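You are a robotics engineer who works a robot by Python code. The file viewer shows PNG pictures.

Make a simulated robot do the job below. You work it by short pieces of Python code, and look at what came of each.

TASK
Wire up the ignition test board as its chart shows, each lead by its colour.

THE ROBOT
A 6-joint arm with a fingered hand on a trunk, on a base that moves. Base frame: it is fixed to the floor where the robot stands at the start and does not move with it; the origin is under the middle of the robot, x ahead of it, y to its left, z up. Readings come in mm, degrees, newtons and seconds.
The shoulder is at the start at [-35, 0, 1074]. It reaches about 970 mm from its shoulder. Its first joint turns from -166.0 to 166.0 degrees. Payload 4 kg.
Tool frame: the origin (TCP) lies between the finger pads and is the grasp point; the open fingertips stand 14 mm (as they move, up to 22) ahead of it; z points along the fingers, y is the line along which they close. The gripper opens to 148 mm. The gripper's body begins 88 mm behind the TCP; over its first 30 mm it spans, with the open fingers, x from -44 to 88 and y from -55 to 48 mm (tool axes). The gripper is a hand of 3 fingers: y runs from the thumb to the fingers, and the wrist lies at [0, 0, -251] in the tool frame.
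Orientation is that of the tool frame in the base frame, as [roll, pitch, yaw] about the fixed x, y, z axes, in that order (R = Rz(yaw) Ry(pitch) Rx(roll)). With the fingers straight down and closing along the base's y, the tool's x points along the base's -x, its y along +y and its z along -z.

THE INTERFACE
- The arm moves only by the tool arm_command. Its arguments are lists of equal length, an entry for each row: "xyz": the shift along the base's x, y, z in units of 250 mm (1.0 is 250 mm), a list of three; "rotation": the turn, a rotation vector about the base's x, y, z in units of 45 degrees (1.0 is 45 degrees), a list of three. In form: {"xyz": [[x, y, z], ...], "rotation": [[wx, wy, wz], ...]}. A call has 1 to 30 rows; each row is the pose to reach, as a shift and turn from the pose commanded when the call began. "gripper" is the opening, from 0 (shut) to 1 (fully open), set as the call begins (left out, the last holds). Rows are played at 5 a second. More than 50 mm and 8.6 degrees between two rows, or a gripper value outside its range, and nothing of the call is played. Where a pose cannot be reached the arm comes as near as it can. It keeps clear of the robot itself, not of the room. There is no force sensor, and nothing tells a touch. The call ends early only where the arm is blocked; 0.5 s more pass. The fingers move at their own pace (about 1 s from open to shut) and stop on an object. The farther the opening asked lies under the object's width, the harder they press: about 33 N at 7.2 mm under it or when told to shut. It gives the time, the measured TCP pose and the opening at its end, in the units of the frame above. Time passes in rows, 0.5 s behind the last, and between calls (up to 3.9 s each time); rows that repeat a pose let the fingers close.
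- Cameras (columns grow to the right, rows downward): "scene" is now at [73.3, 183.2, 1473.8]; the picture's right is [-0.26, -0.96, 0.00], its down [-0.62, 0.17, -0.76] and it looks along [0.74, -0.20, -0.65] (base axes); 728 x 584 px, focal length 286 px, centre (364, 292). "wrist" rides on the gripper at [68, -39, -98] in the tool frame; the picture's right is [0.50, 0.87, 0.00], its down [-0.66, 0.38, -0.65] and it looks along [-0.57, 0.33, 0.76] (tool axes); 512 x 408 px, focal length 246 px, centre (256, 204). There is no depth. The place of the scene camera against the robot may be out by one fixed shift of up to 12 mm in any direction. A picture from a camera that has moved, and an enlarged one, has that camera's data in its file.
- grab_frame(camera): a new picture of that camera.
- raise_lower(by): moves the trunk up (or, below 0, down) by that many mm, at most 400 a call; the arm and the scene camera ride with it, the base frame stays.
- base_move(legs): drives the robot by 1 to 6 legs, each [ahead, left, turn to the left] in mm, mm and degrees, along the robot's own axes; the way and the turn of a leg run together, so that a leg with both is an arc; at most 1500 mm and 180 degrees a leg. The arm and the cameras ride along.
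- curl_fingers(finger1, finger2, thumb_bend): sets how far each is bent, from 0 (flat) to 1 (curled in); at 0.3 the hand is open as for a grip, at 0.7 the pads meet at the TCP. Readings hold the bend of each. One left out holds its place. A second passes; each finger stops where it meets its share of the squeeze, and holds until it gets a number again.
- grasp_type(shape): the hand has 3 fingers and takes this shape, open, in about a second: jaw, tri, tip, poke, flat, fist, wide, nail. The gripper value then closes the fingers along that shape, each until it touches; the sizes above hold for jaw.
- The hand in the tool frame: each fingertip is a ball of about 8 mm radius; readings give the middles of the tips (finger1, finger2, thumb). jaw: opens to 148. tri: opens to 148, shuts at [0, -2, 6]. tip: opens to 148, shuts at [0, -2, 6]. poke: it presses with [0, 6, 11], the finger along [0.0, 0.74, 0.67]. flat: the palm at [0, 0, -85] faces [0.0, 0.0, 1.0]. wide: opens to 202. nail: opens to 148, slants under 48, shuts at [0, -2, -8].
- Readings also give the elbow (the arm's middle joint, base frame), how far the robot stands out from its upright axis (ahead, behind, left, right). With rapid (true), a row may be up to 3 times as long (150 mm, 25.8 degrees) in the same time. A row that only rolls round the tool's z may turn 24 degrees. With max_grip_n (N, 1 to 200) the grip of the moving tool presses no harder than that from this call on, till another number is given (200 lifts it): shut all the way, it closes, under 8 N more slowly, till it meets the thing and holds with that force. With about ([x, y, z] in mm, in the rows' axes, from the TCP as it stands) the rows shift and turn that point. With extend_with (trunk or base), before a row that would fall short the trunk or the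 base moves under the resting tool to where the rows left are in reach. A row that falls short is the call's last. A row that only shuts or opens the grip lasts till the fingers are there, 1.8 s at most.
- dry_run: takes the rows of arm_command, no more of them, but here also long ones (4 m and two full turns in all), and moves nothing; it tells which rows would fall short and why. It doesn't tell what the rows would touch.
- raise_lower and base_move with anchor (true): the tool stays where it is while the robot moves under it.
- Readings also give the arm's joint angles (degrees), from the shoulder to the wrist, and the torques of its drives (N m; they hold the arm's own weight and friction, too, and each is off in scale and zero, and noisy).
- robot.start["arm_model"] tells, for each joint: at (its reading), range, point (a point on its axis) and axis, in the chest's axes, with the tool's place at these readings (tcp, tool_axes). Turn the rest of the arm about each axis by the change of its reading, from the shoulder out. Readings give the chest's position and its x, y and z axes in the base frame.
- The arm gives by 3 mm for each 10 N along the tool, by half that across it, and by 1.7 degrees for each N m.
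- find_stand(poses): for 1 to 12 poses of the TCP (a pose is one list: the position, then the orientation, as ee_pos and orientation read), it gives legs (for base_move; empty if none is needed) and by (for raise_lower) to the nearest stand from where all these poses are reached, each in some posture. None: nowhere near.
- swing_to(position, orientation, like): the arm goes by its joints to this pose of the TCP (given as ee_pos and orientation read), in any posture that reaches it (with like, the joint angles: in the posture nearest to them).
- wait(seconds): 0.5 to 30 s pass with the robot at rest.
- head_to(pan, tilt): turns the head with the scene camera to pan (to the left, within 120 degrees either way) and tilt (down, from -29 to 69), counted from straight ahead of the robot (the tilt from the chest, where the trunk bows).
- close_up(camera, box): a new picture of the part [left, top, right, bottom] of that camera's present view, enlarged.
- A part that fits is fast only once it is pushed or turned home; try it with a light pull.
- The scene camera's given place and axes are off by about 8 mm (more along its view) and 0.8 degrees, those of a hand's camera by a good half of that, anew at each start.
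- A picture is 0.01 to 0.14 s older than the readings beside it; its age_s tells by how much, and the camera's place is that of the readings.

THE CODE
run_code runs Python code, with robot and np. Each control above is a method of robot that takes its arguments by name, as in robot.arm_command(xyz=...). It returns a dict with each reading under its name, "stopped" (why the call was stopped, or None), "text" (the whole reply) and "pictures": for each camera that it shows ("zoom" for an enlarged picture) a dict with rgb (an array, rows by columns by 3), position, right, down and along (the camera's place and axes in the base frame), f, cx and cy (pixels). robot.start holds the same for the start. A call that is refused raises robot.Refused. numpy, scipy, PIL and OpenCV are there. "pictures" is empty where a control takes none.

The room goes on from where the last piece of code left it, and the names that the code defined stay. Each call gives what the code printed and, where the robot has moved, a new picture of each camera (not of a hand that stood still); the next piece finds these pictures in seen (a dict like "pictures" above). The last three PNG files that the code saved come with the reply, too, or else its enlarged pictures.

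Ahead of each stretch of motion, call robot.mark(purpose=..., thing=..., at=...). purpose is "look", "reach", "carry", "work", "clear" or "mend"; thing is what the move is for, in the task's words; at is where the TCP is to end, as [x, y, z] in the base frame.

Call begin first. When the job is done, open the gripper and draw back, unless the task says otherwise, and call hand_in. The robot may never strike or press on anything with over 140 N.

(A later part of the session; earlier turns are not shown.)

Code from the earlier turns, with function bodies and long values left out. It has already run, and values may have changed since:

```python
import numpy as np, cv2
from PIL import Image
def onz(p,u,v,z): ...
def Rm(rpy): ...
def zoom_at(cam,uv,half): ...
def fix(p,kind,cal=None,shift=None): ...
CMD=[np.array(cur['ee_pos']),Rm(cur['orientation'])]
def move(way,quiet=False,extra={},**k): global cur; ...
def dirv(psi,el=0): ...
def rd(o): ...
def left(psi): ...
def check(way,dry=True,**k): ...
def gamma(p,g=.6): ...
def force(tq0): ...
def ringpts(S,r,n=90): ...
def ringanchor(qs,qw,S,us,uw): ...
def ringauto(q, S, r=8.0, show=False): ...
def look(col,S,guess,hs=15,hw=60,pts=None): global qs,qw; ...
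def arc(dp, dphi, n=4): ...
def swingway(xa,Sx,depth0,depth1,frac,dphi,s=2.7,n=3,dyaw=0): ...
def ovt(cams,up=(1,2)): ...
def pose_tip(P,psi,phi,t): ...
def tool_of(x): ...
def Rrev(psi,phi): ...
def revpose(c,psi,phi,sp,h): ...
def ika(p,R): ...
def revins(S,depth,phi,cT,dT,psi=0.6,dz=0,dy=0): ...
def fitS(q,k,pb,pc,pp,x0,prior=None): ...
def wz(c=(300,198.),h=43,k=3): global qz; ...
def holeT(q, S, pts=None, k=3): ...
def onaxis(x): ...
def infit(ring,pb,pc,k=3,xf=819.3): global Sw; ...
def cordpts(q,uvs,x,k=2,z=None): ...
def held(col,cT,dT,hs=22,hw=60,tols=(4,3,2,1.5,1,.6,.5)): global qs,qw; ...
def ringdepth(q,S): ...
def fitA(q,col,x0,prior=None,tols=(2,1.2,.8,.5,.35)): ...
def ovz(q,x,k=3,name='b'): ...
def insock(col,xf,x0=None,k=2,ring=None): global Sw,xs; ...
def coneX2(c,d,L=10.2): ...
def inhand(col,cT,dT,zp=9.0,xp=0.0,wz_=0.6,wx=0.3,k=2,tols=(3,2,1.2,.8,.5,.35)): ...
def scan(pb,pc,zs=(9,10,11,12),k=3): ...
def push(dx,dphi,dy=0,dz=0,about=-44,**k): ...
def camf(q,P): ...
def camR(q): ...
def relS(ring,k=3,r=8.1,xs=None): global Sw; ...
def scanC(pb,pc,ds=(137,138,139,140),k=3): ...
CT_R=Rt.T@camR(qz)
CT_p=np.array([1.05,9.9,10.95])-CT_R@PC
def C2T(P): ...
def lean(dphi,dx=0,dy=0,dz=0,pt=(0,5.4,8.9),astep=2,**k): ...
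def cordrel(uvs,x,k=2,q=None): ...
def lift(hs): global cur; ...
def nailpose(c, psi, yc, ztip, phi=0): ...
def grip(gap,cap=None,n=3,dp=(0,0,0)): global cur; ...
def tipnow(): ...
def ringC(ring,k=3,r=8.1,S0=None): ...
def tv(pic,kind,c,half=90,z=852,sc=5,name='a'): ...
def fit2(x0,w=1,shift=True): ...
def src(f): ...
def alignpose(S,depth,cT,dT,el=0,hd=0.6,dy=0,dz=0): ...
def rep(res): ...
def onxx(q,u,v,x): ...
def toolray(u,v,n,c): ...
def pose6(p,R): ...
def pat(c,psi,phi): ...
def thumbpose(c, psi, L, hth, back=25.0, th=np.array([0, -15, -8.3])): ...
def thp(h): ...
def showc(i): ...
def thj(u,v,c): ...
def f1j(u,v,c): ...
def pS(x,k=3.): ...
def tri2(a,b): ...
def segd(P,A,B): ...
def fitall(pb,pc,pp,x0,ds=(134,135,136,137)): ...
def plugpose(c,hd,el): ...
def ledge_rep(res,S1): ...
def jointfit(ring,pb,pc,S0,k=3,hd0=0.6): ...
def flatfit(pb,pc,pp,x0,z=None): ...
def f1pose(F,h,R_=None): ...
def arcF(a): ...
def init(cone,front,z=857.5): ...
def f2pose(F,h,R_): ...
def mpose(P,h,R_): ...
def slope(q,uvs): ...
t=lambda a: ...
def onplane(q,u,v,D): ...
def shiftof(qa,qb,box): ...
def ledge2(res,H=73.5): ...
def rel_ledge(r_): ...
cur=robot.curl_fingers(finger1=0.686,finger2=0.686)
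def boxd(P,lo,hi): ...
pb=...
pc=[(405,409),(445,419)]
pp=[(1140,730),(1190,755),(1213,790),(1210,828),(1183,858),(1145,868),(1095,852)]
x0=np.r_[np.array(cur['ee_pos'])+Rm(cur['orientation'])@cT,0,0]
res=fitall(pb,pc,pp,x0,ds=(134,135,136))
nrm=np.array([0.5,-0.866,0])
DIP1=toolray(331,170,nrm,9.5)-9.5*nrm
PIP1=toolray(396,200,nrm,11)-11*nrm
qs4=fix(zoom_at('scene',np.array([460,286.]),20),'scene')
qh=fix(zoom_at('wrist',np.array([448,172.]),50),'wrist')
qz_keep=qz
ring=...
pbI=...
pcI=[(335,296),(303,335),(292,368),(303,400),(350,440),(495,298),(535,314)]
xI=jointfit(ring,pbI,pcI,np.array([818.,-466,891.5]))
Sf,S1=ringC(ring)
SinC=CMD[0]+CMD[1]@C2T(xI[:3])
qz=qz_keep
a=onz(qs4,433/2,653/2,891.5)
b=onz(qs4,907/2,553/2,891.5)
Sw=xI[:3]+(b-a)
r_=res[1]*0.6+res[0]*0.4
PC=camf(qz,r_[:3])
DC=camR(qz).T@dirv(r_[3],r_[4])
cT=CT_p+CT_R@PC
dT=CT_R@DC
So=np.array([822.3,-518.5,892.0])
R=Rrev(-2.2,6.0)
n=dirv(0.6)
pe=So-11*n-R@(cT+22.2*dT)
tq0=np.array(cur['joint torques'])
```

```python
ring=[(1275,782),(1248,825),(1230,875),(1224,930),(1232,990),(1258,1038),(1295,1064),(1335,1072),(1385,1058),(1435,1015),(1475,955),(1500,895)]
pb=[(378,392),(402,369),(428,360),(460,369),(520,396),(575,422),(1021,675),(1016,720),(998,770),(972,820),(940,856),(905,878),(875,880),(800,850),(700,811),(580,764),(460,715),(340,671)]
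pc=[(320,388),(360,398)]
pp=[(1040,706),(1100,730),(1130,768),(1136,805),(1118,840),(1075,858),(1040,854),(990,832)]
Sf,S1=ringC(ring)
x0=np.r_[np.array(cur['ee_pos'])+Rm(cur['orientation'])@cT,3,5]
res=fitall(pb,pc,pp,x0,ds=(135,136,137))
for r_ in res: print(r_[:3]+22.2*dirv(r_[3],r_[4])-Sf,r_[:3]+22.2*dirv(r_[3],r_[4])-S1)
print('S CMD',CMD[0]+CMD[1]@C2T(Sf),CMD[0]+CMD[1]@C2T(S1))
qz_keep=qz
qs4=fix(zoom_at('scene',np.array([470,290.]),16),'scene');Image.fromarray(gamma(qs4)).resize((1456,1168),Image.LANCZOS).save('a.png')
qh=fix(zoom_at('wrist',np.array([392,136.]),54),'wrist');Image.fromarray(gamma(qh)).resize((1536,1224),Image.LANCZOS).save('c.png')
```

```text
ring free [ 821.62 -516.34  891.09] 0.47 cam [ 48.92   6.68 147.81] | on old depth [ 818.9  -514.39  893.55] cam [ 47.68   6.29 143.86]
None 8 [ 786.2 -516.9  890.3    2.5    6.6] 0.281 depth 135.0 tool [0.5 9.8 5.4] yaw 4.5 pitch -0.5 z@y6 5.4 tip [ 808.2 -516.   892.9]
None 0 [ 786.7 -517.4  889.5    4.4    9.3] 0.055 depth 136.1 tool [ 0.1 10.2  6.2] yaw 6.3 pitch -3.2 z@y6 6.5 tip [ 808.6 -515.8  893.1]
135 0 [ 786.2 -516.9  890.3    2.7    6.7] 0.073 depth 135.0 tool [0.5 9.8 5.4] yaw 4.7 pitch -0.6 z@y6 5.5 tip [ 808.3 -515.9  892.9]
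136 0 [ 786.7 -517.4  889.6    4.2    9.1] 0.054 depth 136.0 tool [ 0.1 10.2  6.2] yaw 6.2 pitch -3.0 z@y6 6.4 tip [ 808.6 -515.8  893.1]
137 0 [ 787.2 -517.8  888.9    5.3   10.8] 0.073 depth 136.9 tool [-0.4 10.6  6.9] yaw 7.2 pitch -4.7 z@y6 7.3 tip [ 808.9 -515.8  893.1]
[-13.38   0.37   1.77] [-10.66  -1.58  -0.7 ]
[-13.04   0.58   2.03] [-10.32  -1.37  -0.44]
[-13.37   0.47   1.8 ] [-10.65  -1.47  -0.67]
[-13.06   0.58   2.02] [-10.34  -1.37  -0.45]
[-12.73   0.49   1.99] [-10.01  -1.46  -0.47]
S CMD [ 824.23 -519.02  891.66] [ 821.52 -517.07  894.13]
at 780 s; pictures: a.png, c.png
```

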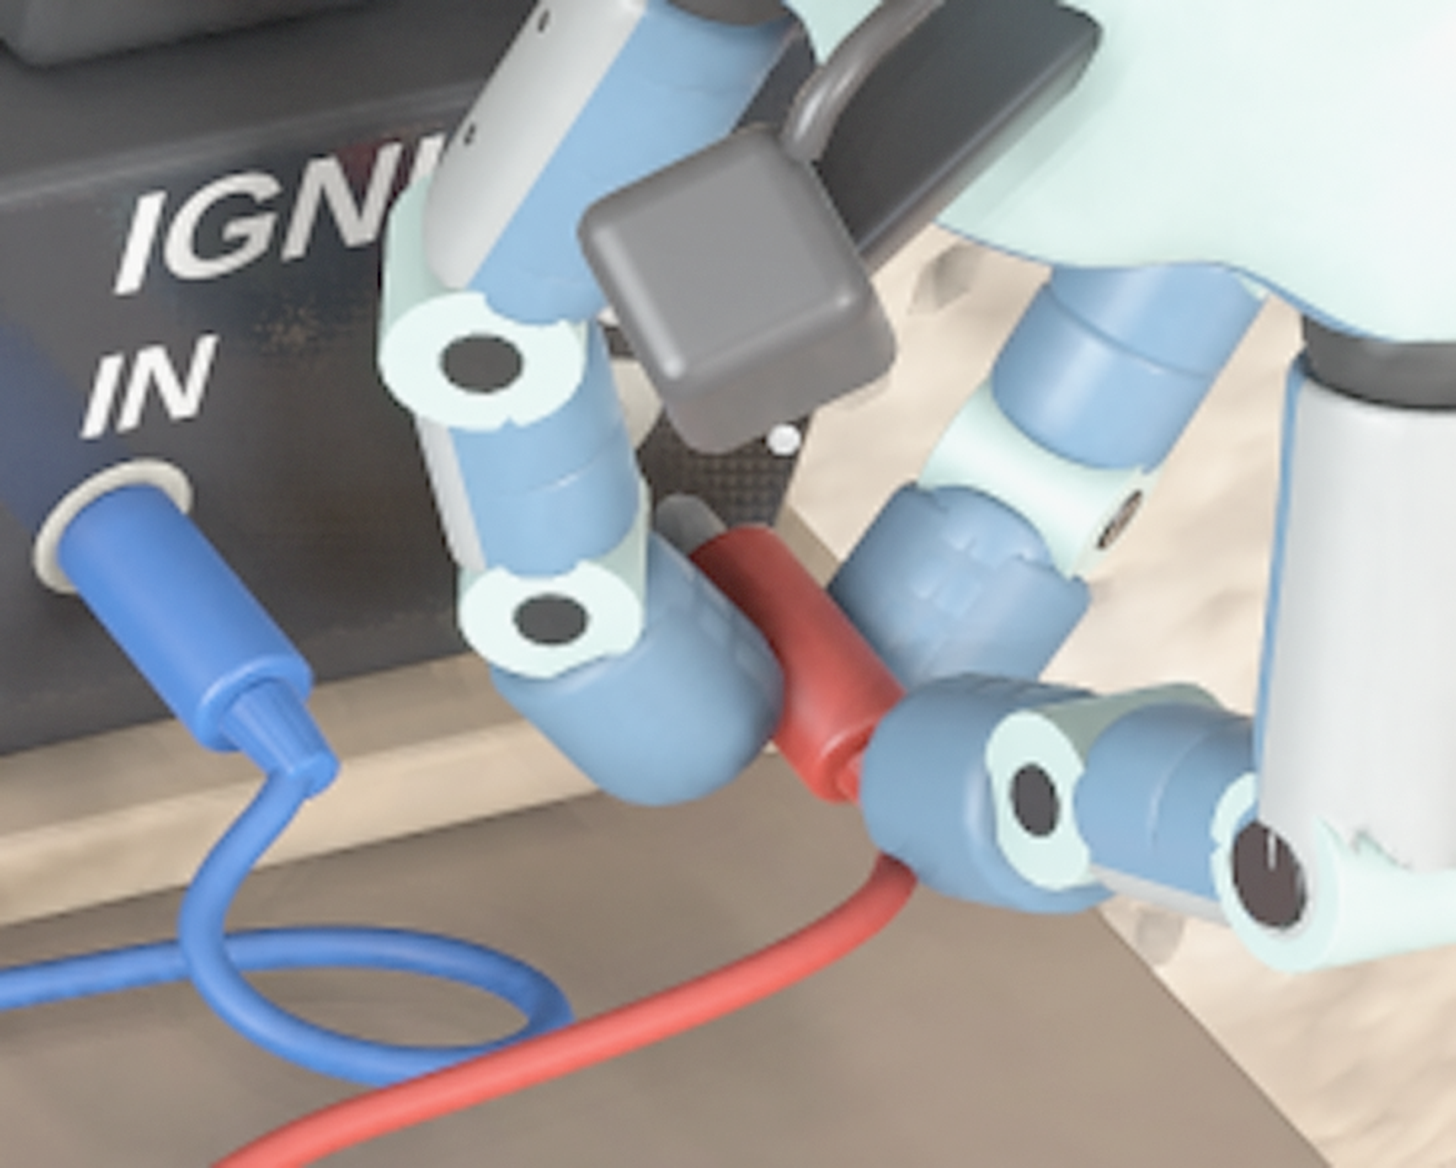

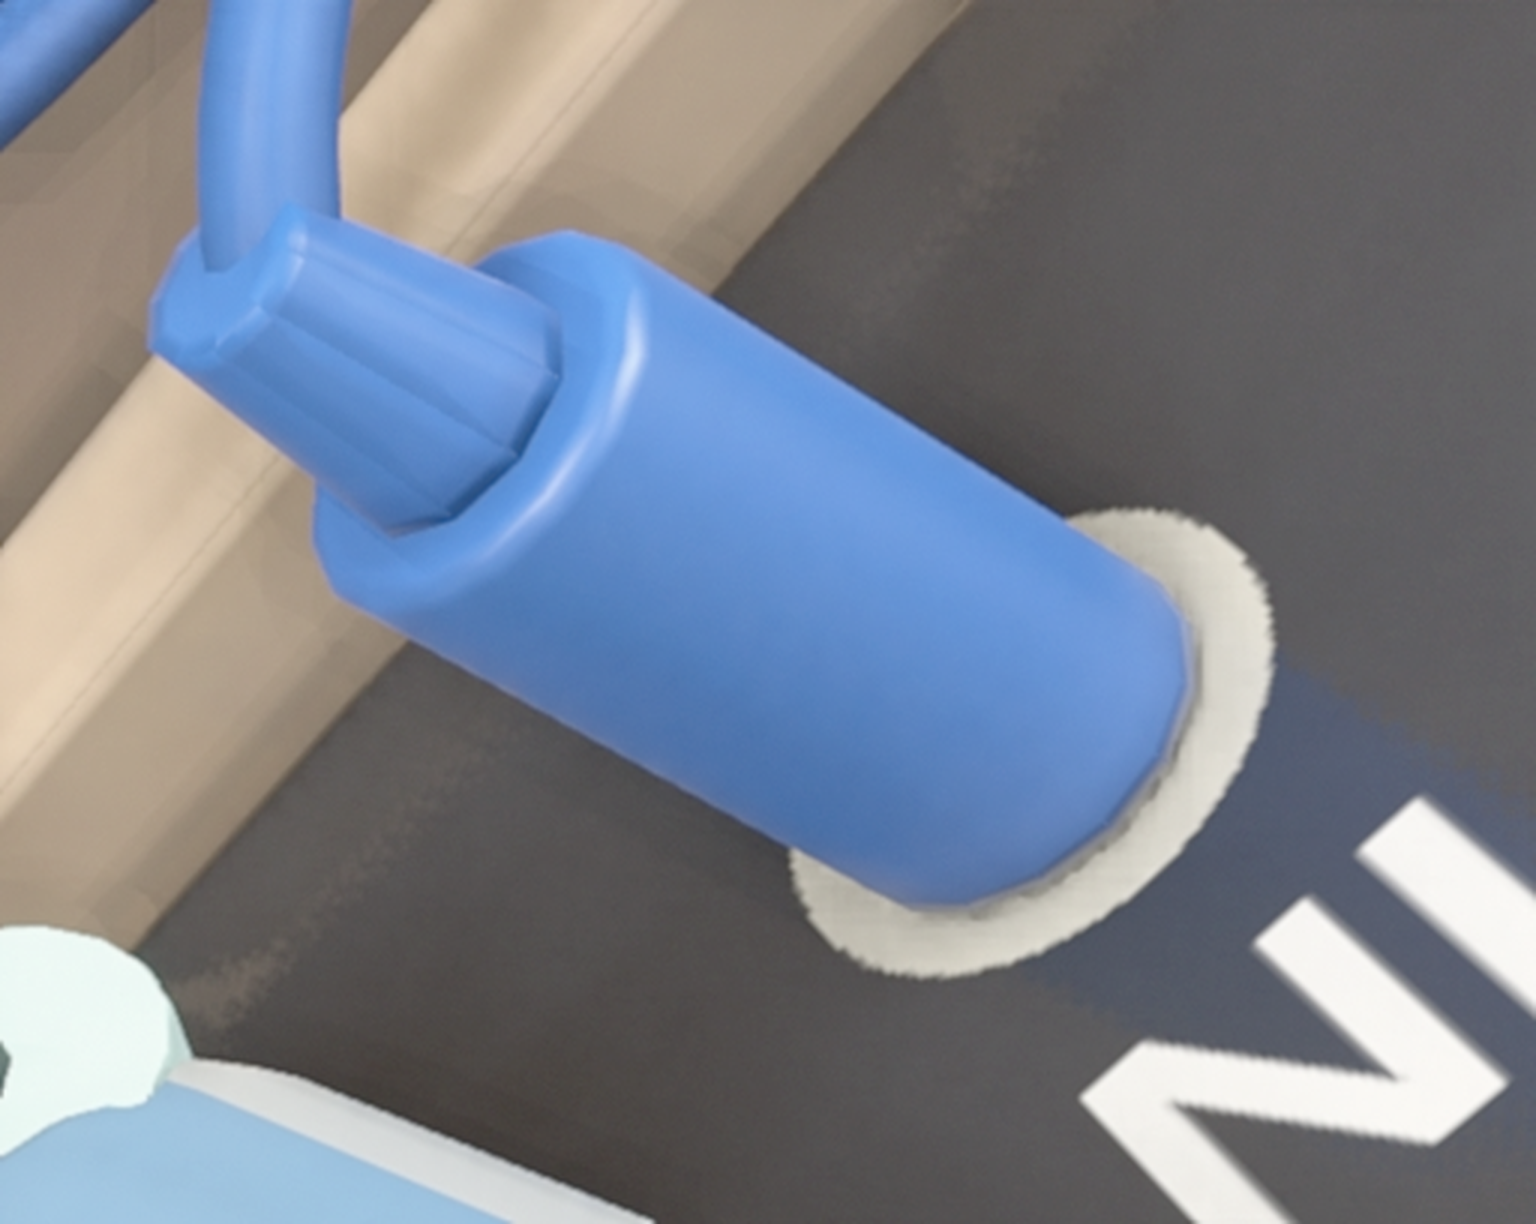

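```python
qz=qh
ringI=[(790,855),(800,905),(830,945),(880,972),(940,977),(1020,957),(1100,917),(1175,855),(1235,780),(1268,700),(1274,630),(1258,570),(1215,526),(1150,508),(1090,513)]
pbI=[(485,260),(530,240),(575,230),(630,252),(740,318),(880,402),(1020,490),(1150,573),(1180,610),(1190,680),(1165,750),(1110,825),(1040,880),(965,908),(905,903),(800,850),(660,772),(520,696),(400,632),(335,595),(314,545),(317,490)]
pcI=[(195,232),(160,275),(149,315),(153,348),(220,405),(290,463),(345,219),(400,238),(460,262)]
xI=jointfit(ringI,pbI,pcI,np.array([819.,-463,893]));SfI,_=ringC(ringI,S0=xI[:3])
qz=qz_keep
Cc=qz['position'];dI=xI[:3]-Cc;dI/=np.linalg.norm(dI);dO=Sf-Cc;dO/=np.linalg.norm(dO)
sv=np.linalg.lstsq(np.c_[dO,-dI],-52*left(0.6),rcond=None)[0];SO=Cc+sv[0]*dO;print('by spacing',SO,Cc+sv[1]*dI,camf(qz,SO))
for nm,S_ in (('IN joint',xI[:3]),('IN ring',SfI)):
    s0=((S_-52*left(0.6))-Cc)@dO;print(nm,S_-52*left(0.6),Cc+s0*dO,camf(qz,Cc+s0*dO))
# hole rim (r about 3.3) and pin tip sphere
hole=[(1289,905),(1296,945),(1318,965),(1345,966),(1380,944),(1408,903),(1420,850),(1410,808),(1385,792),(1350,798),(1315,830),(1296,868)]
for r in (3.3,3.5): ringC(hole,r=r,S0=Sf)
```

```text
S [ 820.1 -464.1  892. ] depth 8.96 hd/el [ 0.6 -0.3] rms 0.083
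ring free [ 819.37 -464.03  892.6 ] 0.59 cam [ 72.03 -27.59 115.64] | on old depth [ 820.05 -464.13  891.95] cam [ 72.52 -27.76 116.43]
by spacing [ 821.39 -516.19  891.31] [ 820.79 -464.19  891.24] [ 48.81   6.67 147.48]
IN joint [ 820.6  -516.08  891.95] [ 820.76 -515.78  891.91] [ 48.5    6.62 146.57]
IN ring [ 819.91 -516.03  892.6 ] [ 820.19 -515.4   892.46] [ 48.23   6.59 145.73]
ring free [ 807.32 -507.13  904.39] 0.76 cam [ 41.96   5.57 127.4 ] | on old depth [ 821.4  -516.36  890.87] cam [ 48.69   6.48 147.89]
ring free [ 813.21 -510.99  898.73] 0.76 cam [ 44.78   5.94 135.98] | on old depth [ 821.4  -516.35  890.87] cam [ 48.7    6.48 147.89]
at 780 s; pictures: none, as the robot has not moved
```

```python
Sw=np.array([820.8,-515.8,891.8])
pA=CMD[0]+[0,0.35,-0.85]
robot.mark(purpose='work',thing='red lead, second plug into IGNITER OUT',at=[float(a) for a in pA+20*n+[0,0.7,3]])
o=move([(pA+5*n,R),(pA+14.6*n,R)],step=2.6);print('F',force(tq0));rd(cur)
wz((294,194),54,3)
```

```text
t 781.5 pos [789.3, -516.0, 894.4] err [-3.82  3.14 -0.05] aerr [ 0.09 -0.3   0.1 ] 
 q [29.4, 51.7, 0.0, 50.0, 8.2, 64.5, -29.6] tips [[11.1, 8.0, 5.4], [-13.9, 9.0, 7.8], [-0.1, -14.4, -8.5]] [0.68, 0.65, 0.57] base [200.9, -192.9, 0.1] chest [132.2, -193.0, 1078.3]
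F [0.5 0.3 1. ]
781.5 [0.68, 0.65, 0.57] [[11.1, 8.0, 5.4], [-13.9, 9.0, 7.8], [-0.1, -14.4, -8.5]]
at 782 s; pictures: scene, wrist, b.png
```

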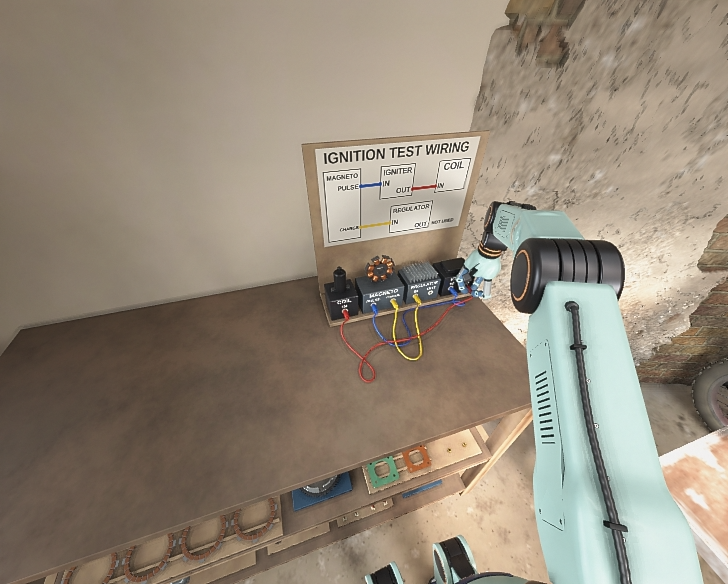

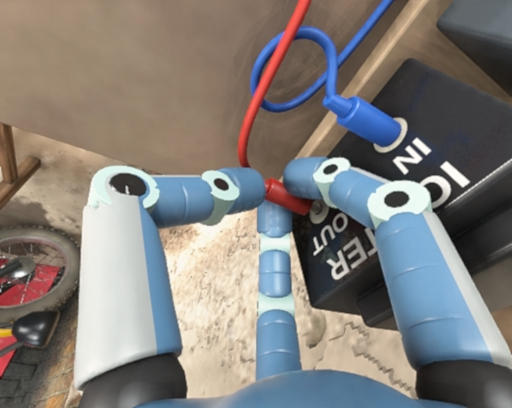

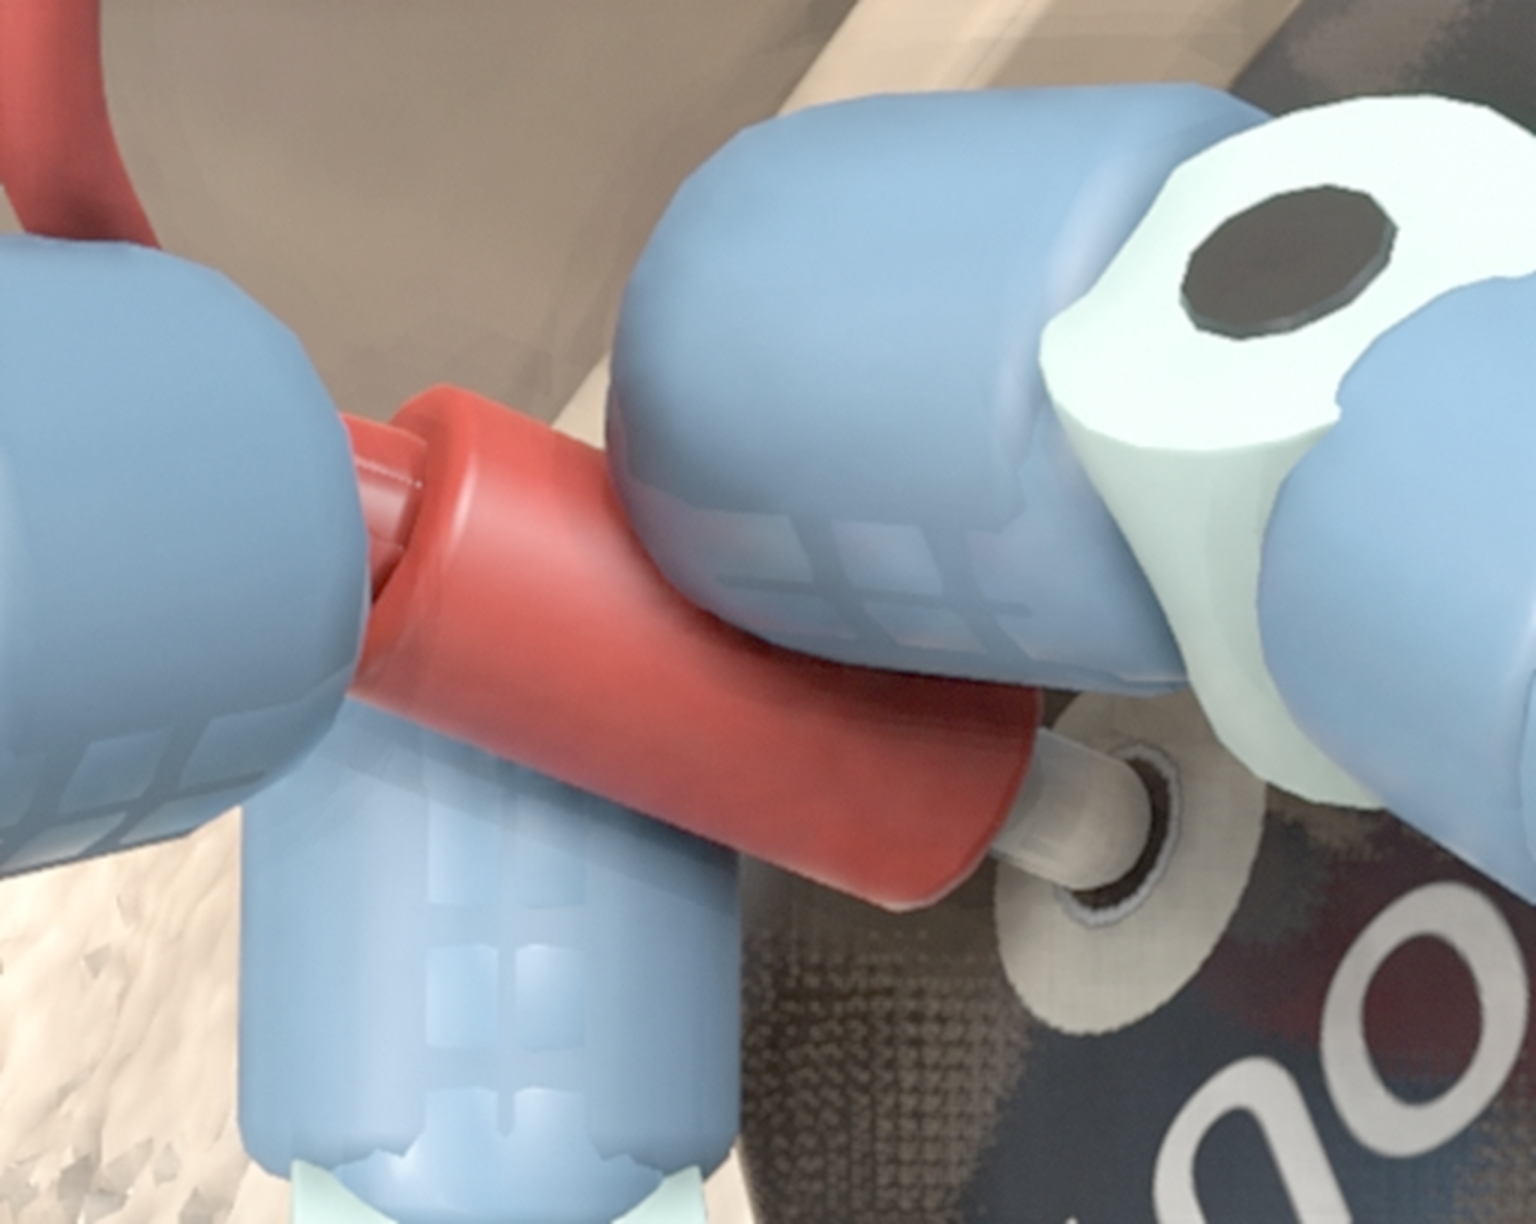

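```python
ring=[(1080,700),(1055,730),(997,870),(997,925),(1012,985),(1042,1020),(1088,1035),(1140,1022),(1190,980),(1235,915),(1260,845),(1266,795)]
pb=[(396,413),(420,393),(446,383),(480,393),(540,420),(595,446),(1042,700),(1035,748),(1018,795),(992,848),(962,883),(930,906),(897,911),(820,879),(720,838),(600,790),(480,742),(365,697)]
pc=[(345,413),(385,424)]
pp=[(1055,733),(1105,752),(1138,780),(1150,820),(1138,858),(1108,885),(1075,890),(1020,865)]
Sf,S1=ringC(ring)
x0=np.r_[np.array(cur['ee_pos'])+Rm(cur['orientation'])@cT,3,8]
res=fitall(pb,pc,pp,x0,ds=(135,136,137))
for r_ in res: print(r_[:3]+22.2*dirv(r_[3],r_[4])-Sf,r_[:3]+22.2*dirv(r_[3],r_[4])-S1)
```

```text
ring free [ 821.4  -515.72  891.44] 0.34 cam [ 36.26   3.53 141.55] | on old depth [ 821.06 -515.46  891.8 ] cam [ 36.12   3.51 141.01]
None 8 [ 799.5 -515.5  890.2    1.5    5.5] 0.289 depth 133.8 tool [1.  8.9 4.5] yaw 3.6 pitch 0.7 z@y6 4.5 tip [ 821.6 -514.9  892.3]
None 0 [ 800.2 -516.2  889.     5.1   11. ] 0.066 depth 135.4 tool [0.3 9.5 5.8] yaw 7.1 pitch -4.9 z@y6 6.1 tip [ 821.9 -514.3  893.3]
135 0 [ 800.  -516.   889.3    4.9   10.5] 0.068 depth 135.0 tool [0.4 9.4 5.5] yaw 6.8 pitch -4.4 z@y6 5.7 tip [ 821.8 -514.2  893.4]
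136 0 [ 800.5 -516.5  888.6    5.3   11.5] 0.073 depth 136.0 tool [-0.   9.8  6.2] yaw 7.2 pitch -5.4 z@y6 6.6 tip [ 822.2 -514.5  893. ]
137 0 [ 801.  -517.   888.     5.5   12.1] 0.114 depth 136.9 tool [-0.4 10.2  6.9] yaw 7.4 pitch -6.0 z@y6 7.3 tip [ 822.6 -514.9  892.6]
[0.16 0.84 0.86] [0.5  0.59 0.5 ]
[0.51 1.43 1.83] [0.85 1.18 1.47]
[0.36 1.52 1.91] [0.7  1.27 1.55]
[0.77 1.22 1.6 ] [1.11 0.96 1.24]
[1.2  0.84 1.19] [1.54 0.59 0.83]
at 782 s; pictures: none, as the robot has not moved
```

```python
p0=CMD[0].copy()
o=move([(p0+2.4*n+[0,-0.2,0],R),(p0+3.6*n+[0,0.2,1.6],R),(p0+4.4*n+[0,0.7,3.4],R)],step=1.2);print('F',force(tq0));rd(cur)
wz((294,194),54,3)
```

```text
t 783.1 pos [793.2, -515.1, 897.7] err [-4.32  3.29 -0.15] aerr [ 0.09 -0.3   0.1 ] 
 q [29.2, 52.4, 0.0, 48.2, 8.1, 65.6, -29.2] tips [[12.7, 6.4, 9.4], [-9.6, 4.6, 6.2], [-0.1, -14.4, -8.5]] [0.65, 0.68, 0.57] base [201.0, -192.9, 0.2] chest [132.1, -193.0, 1078.3]
F [1.5 0.8 1.3]
783.1 [0.65, 0.68, 0.57] [[12.7, 6.4, 9.4], [-9.6, 4.6, 6.2], [-0.1, -14.4, -8.5]]
at 783 s; pictures: scene, wrist, b.png
```

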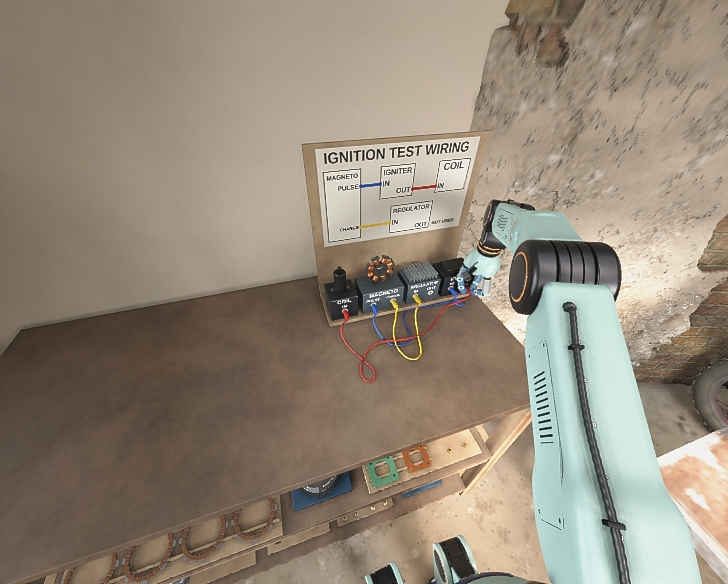

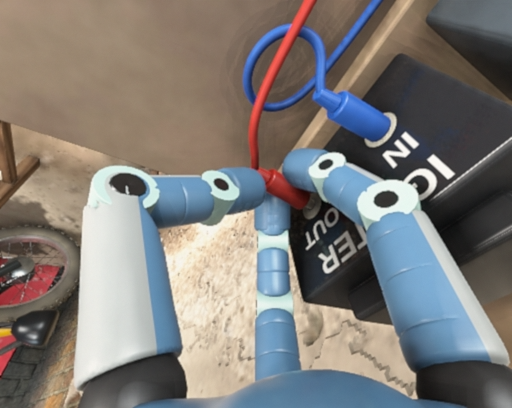

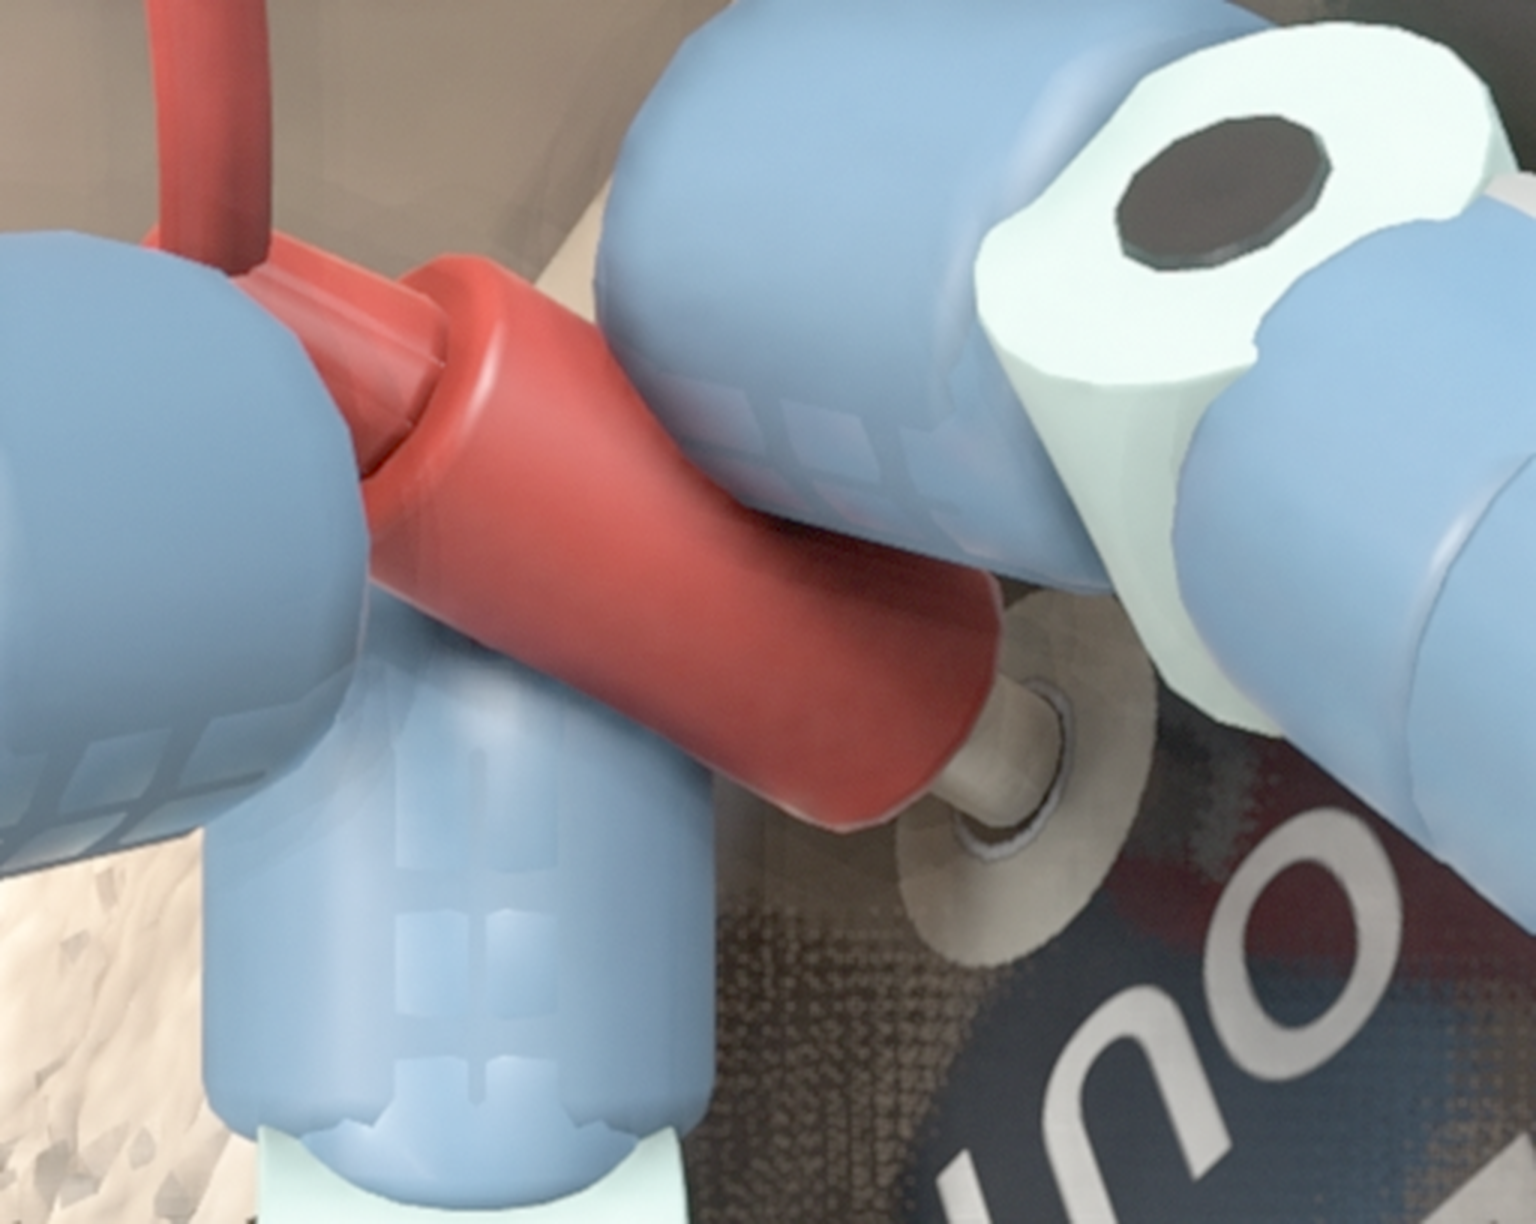

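```python
ring=[(1010,605),(897,830),(897,875),(912,925),(940,957),(980,968),(1030,955),(1080,912),(1122,845),(1150,770),(1157,700)]
pb=[(404,278),(445,257),(485,257),(540,288),(590,320),(990,576),(1002,620),(997,665),(975,725),(935,785),(890,818),(845,831),(810,824),(740,785),(640,727),(540,672),(440,617),(385,586)]
pc=[(290,237),(340,259),(390,281)]
pp=[(1005,678),(1040,698),(1059,735),(1052,780),(1025,817),(995,828),(955,808)]
Sf,S1=ringC(ring)
x0=np.r_[800,-515,890,-5,8]
res=fitall(pb,pc,pp,x0,ds=(133,134,135,136))
for r_ in res: print(r_[:3]+22.2*dirv(r_[3],r_[4])-Sf,r_[:3]+22.2*dirv(r_[3],r_[4])-S1)
for r_ in res[:2]:
  T=C2T(r_[:3]);dT_=CT_R@(camR(qz).T@dirv(r_[3],r_[4]))
  for i in range(3):
    v=np.array(cur['fingertips'][i])+[1.3,0,0]-T;s_=v@dT_;print(i,s_.round(1),(v-s_*dT_).round(1))
qs4=fix(zoom_at('scene',np.array([468,289.]),16),'scene');Image.fromarray(gamma(qs4)).resize((1456,1168),Image.LANCZOS).save('a.png')
```

```text
ring free [ 819.69 -515.39  892.89] 0.25 cam [ 31.9    0.8  141.06] | on old depth [ 820.59 -516.17  891.88] cam [ 32.23   0.88 142.59]
None 7 [ 799.3 -511.6  893.1  -10.    -1. ] 0.279 depth 130.8 tool [4.4 5.5 4.6] yaw -7.9 pitch 7.1 z@y6 4.6 tip [ 821.2 -515.4  892.8]
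None 0 [ 800.3 -512.6  891.5   -8.1    2.6] 0.068 depth 132.9 tool [3.5 6.3 6.3] yaw -6.0 pitch 3.5 z@y6 6.3 tip [ 822.2 -515.7  892.5]
133 0 [ 800.3 -512.6  891.5   -8.     2.7] 0.066 depth 133.0 tool [3.4 6.3 6.3] yaw -5.9 pitch 3.4 z@y6 6.3 tip [ 822.2 -515.7  892.5]
134 0 [ 800.7 -513.1  890.7   -7.2    4.6] 0.075 depth 134.0 tool [3.  6.7 7.1] yaw -5.1 pitch 1.6 z@y6 7.1 tip [ 822.7 -515.9  892.5]
135 0 [ 801.2 -513.6  890.    -6.3    6.5] 0.096 depth 134.9 tool [2.5 7.1 7.9] yaw -4.1 pitch -0.3 z@y6 7.9 tip [ 823.1 -516.   892.5]
136 0 [ 801.6 -514.   889.3   -5.4    8.3] 0.124 depth 135.9 tool [2.1 7.5 8.7] yaw -3.3 pitch -2.2 z@y6 8.7 tip [ 823.5 -516.1  892.5]
[ 1.48 -0.01 -0.14] [0.58 0.77 0.88]
[ 2.52 -0.32 -0.36] [1.62 0.46 0.65]
[ 2.55 -0.33 -0.37] [1.65 0.45 0.65]
[ 2.99 -0.48 -0.4 ] [2.09 0.3  0.61]
[ 3.4  -0.6  -0.39] [2.5  0.18 0.63]
[ 3.79 -0.73 -0.42] [2.89 0.05 0.6 ]
0 0.2 [9.6 0.7 4.8]
1 1.1 [-12.6  -1.9   1.5]
2 -20.7 [ -6.1   0.5 -10.5]
0 -0.8 [10.5  0.9  3.2]
1 -0.5 [-11.8  -1.2  -0.1]
2 -21.2 [ -4.5   0.4 -13.5]
at 783 s; pictures: a.png
```

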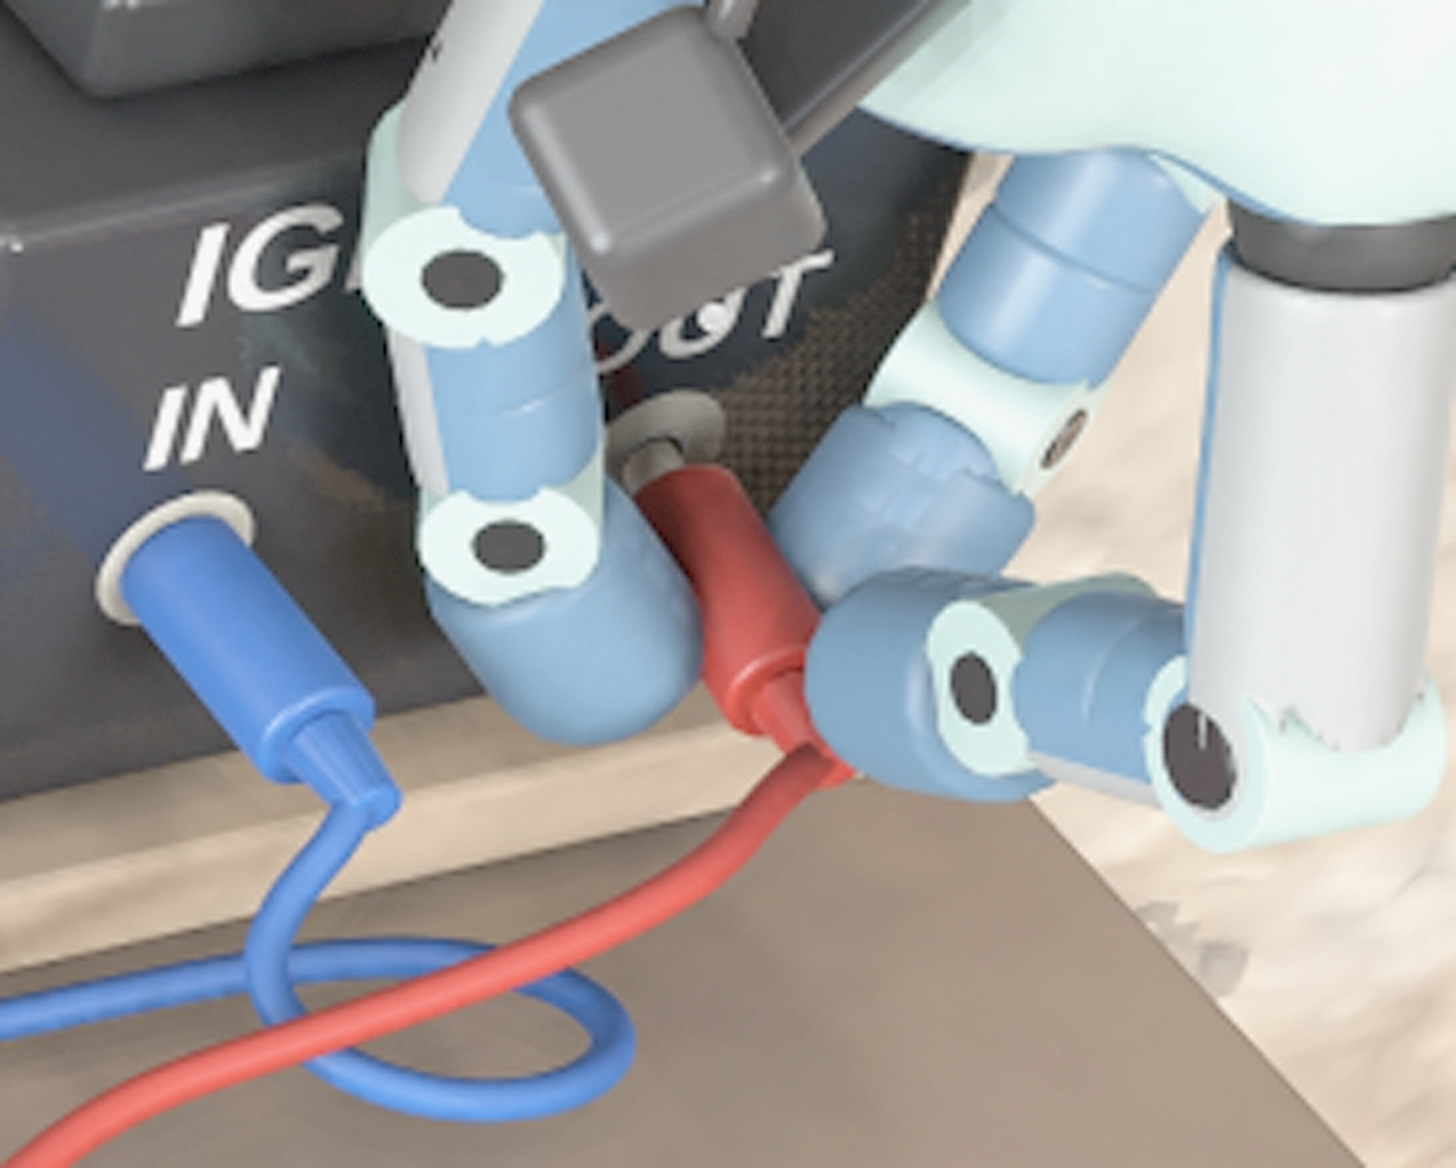

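```python
r_=res[2];cT=C2T(r_[:3]);c0=CMD[0]+CMD[1]@cT
R=Rrev(-0.3,7.0);p1=c0+[0.3,-3.0,0.5]-R@cT;print(p1-CMD[0])
o=move([(p1,R)],step=1.1,astep=1.0);print('F',force(tq0));rd(cur)
wz((290,192),54,3)
```

```text
[ 0.31 -3.23  0.38]
t 784.2 pos [794.6, -519.1, 898.9] err [-3.23  2.52  0.67] aerr [-0.4 -0.1  0.2] 
 q [29.6, 52.1, 0.0, 48.7, 8.7, 64.6, -31.9] tips [[13.1, 4.2, 7.7], [-11.2, 6.3, 6.9], [-0.1, -14.4, -8.5]] [0.66, 0.67, 0.57] base [201.0, -192.9, 0.1] chest [132.0, -193.0, 1078.3]
F [1.6 0.3 2.1]
784.2 [0.66, 0.67, 0.57] [[13.1, 4.2, 7.7], [-11.2, 6.3, 6.9], [-0.1, -14.4, -8.5]]
at 784 s; pictures: scene, wrist, b.png
```

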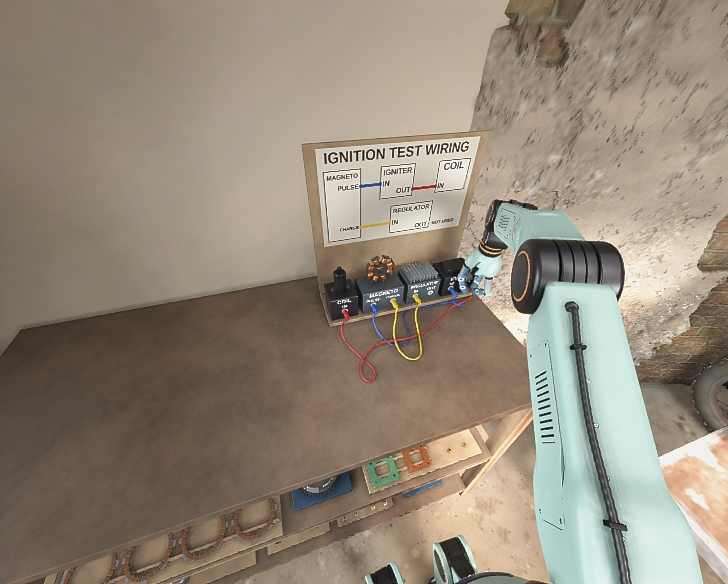

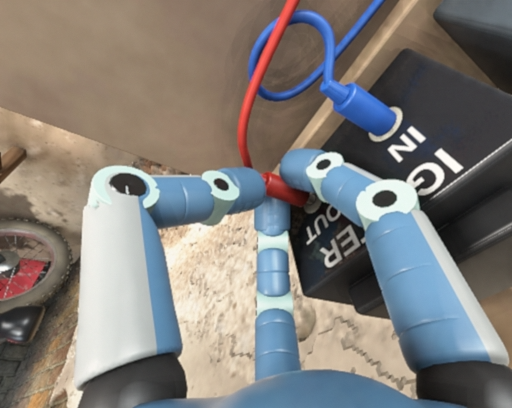

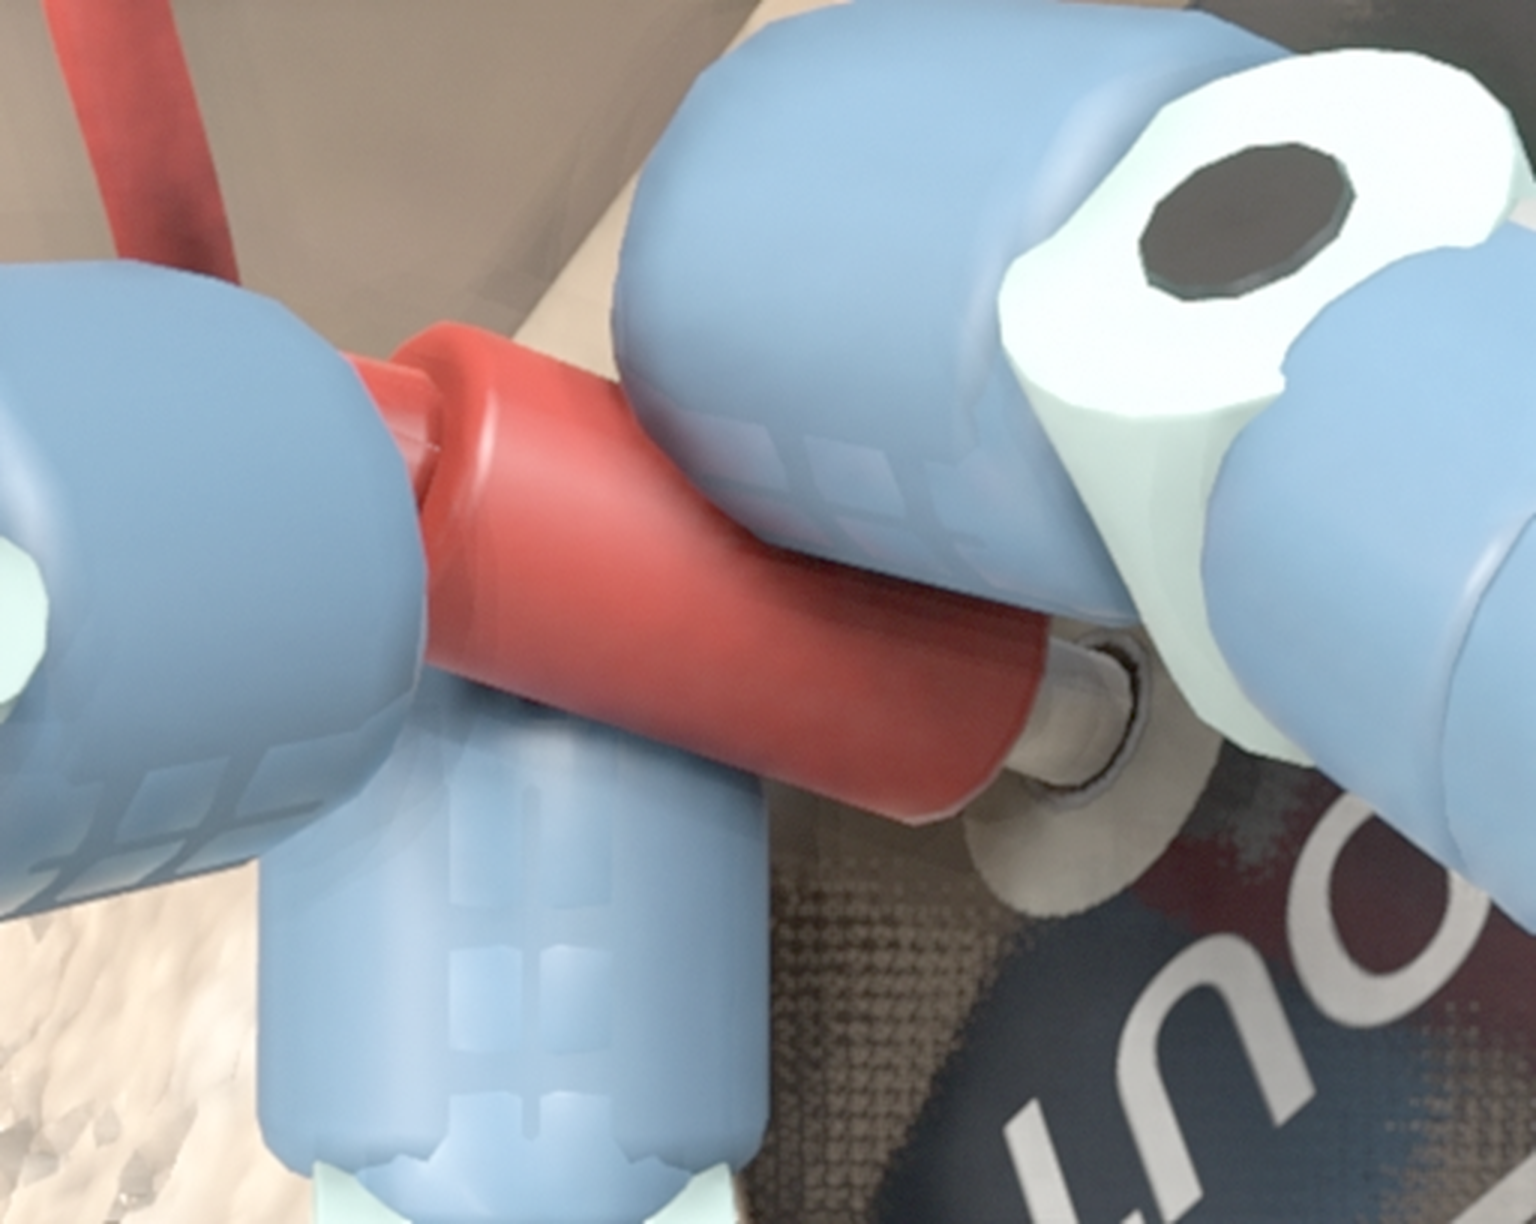

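```python
ring=[(964,820),(974,865),(1003,900),(1050,918),(1100,903),(1150,862),(1192,805),(1218,745)]
pb=[(396,350),(420,330),(447,321),(480,329),(545,354),(610,379),(1048,625),(1042,670),(1022,730),(995,778),(958,812),(917,825),(880,815),(790,787),(680,750),(560,710),(440,670)]
pc=[(348,352),(385,360)]
pp=[(1058,640),(1110,657),(1131,690),(1125,735),(1100,772),(1070,787),(1030,777)]
Sf,S1=ringC(ring)
x0=np.r_[800,-515,891,0,2]
res=fitall(pb,pc,pp,x0,ds=(133,134,135))
for r_ in res: print(r_[:3]+22.2*dirv(r_[3],r_[4])-Sf,r_[:3]+22.2*dirv(r_[3],r_[4])-S1)
for r_ in res[:2]:
  T=C2T(r_[:3]);dT_=CT_R@(camR(qz).T@dirv(r_[3],r_[4]))
  for i in range(3):
    v=np.array(cur['fingertips'][i])+[1.3,0,0]-T;s_=v@dT_;print(i,s_.round(1),(v-s_*dT_).round(1))
```

```text
ring free [ 820.57 -515.98  891.71] 0.36 cam [ 32.96  -2.32 143.14] | on old depth [ 820.57 -515.98  891.71] cam [ 32.96  -2.32 143.14]
None 7 [ 797.8 -514.2  895.9   -0.4   -4.8] 0.288 depth 129.6 tool [4.5 4.2 3.6] yaw -0.3 pitch 12.0 z@y6 4.0 tip [ 820.  -514.3  894.1]
None 0 [ 799.4 -515.7  893.5    2.7    0.6] 0.055 depth 132.8 tool [3.  5.4 6.2] yaw 2.7 pitch 6.6 z@y6 6.2 tip [ 821.5 -514.7  893.8]
133 0 [ 799.4 -515.8  893.4    2.9    1. ] 0.054 depth 133.0 tool [2.9 5.5 6.3] yaw 3.0 pitch 6.2 z@y6 6.4 tip [ 821.6 -514.7  893.8]
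134 0 [ 799.9 -516.3  892.7    3.9    2.8] 0.066 depth 134.0 tool [2.5 5.9 7.1] yaw 4.0 pitch 4.4 z@y6 7.1 tip [ 822.  -514.8  893.7]
135 0 [ 800.4 -516.7  891.9    5.1    4.7] 0.092 depth 134.9 tool [2.  6.3 7.9] yaw 5.1 pitch 2.4 z@y6 7.9 tip [ 822.4 -514.8  893.8]
[-0.61  1.64  2.35] [-0.61  1.64  2.35]
[0.96 1.29 2.05] [0.96 1.29 2.05]
[1.05 1.29 2.06] [1.05 1.29 2.06]
[1.47 1.23 2.04] [1.47 1.22 2.04]
[1.87 1.19 2.06] [1.87 1.19 2.06]
0 0.8 [ 9.9 -0.8  3.9]
1 2.8 [-14.4  -0.6   2.7]
2 -20.7 [-3.4  1.6 -7.8]
0 -0.5 [11.4 -0.7  1.6]
1 0.3 [-12.9   0.5   0.7]
2 -21.4 [ -0.8   1.4 -12.2]
at 784 s; pictures: none, as the robot has not moved
```

```python
o=move([(CMD[0]+3.0*n+[0,0.5,0.1],R)],step=1.5);print('F',force(tq0));rd(cur)
wz((290,192),54,3)
```

```text
t 785.1 pos [796.4, -519.0, 898.1] err [-4.43  2.09 -0.23] aerr [-0.3  0.   0.3] 
 q [29.5, 52.5, 0.0, 47.9, 8.6, 65.1, -31.7] tips [[12.4, 3.9, 7.9], [-10.7, 4.9, 7.2], [-0.1, -14.4, -8.5]] [0.67, 0.67, 0.57] base [200.9, -192.9, 0.1] chest [131.9, -193.1, 1078.3]
F [3.4 1.2 2. ]
785.1 [0.67, 0.67, 0.57] [[12.4, 3.9, 7.9], [-10.7, 4.9, 7.2], [-0.1, -14.4, -8.5]]
at 785 s; pictures: scene, wrist, b.png
```

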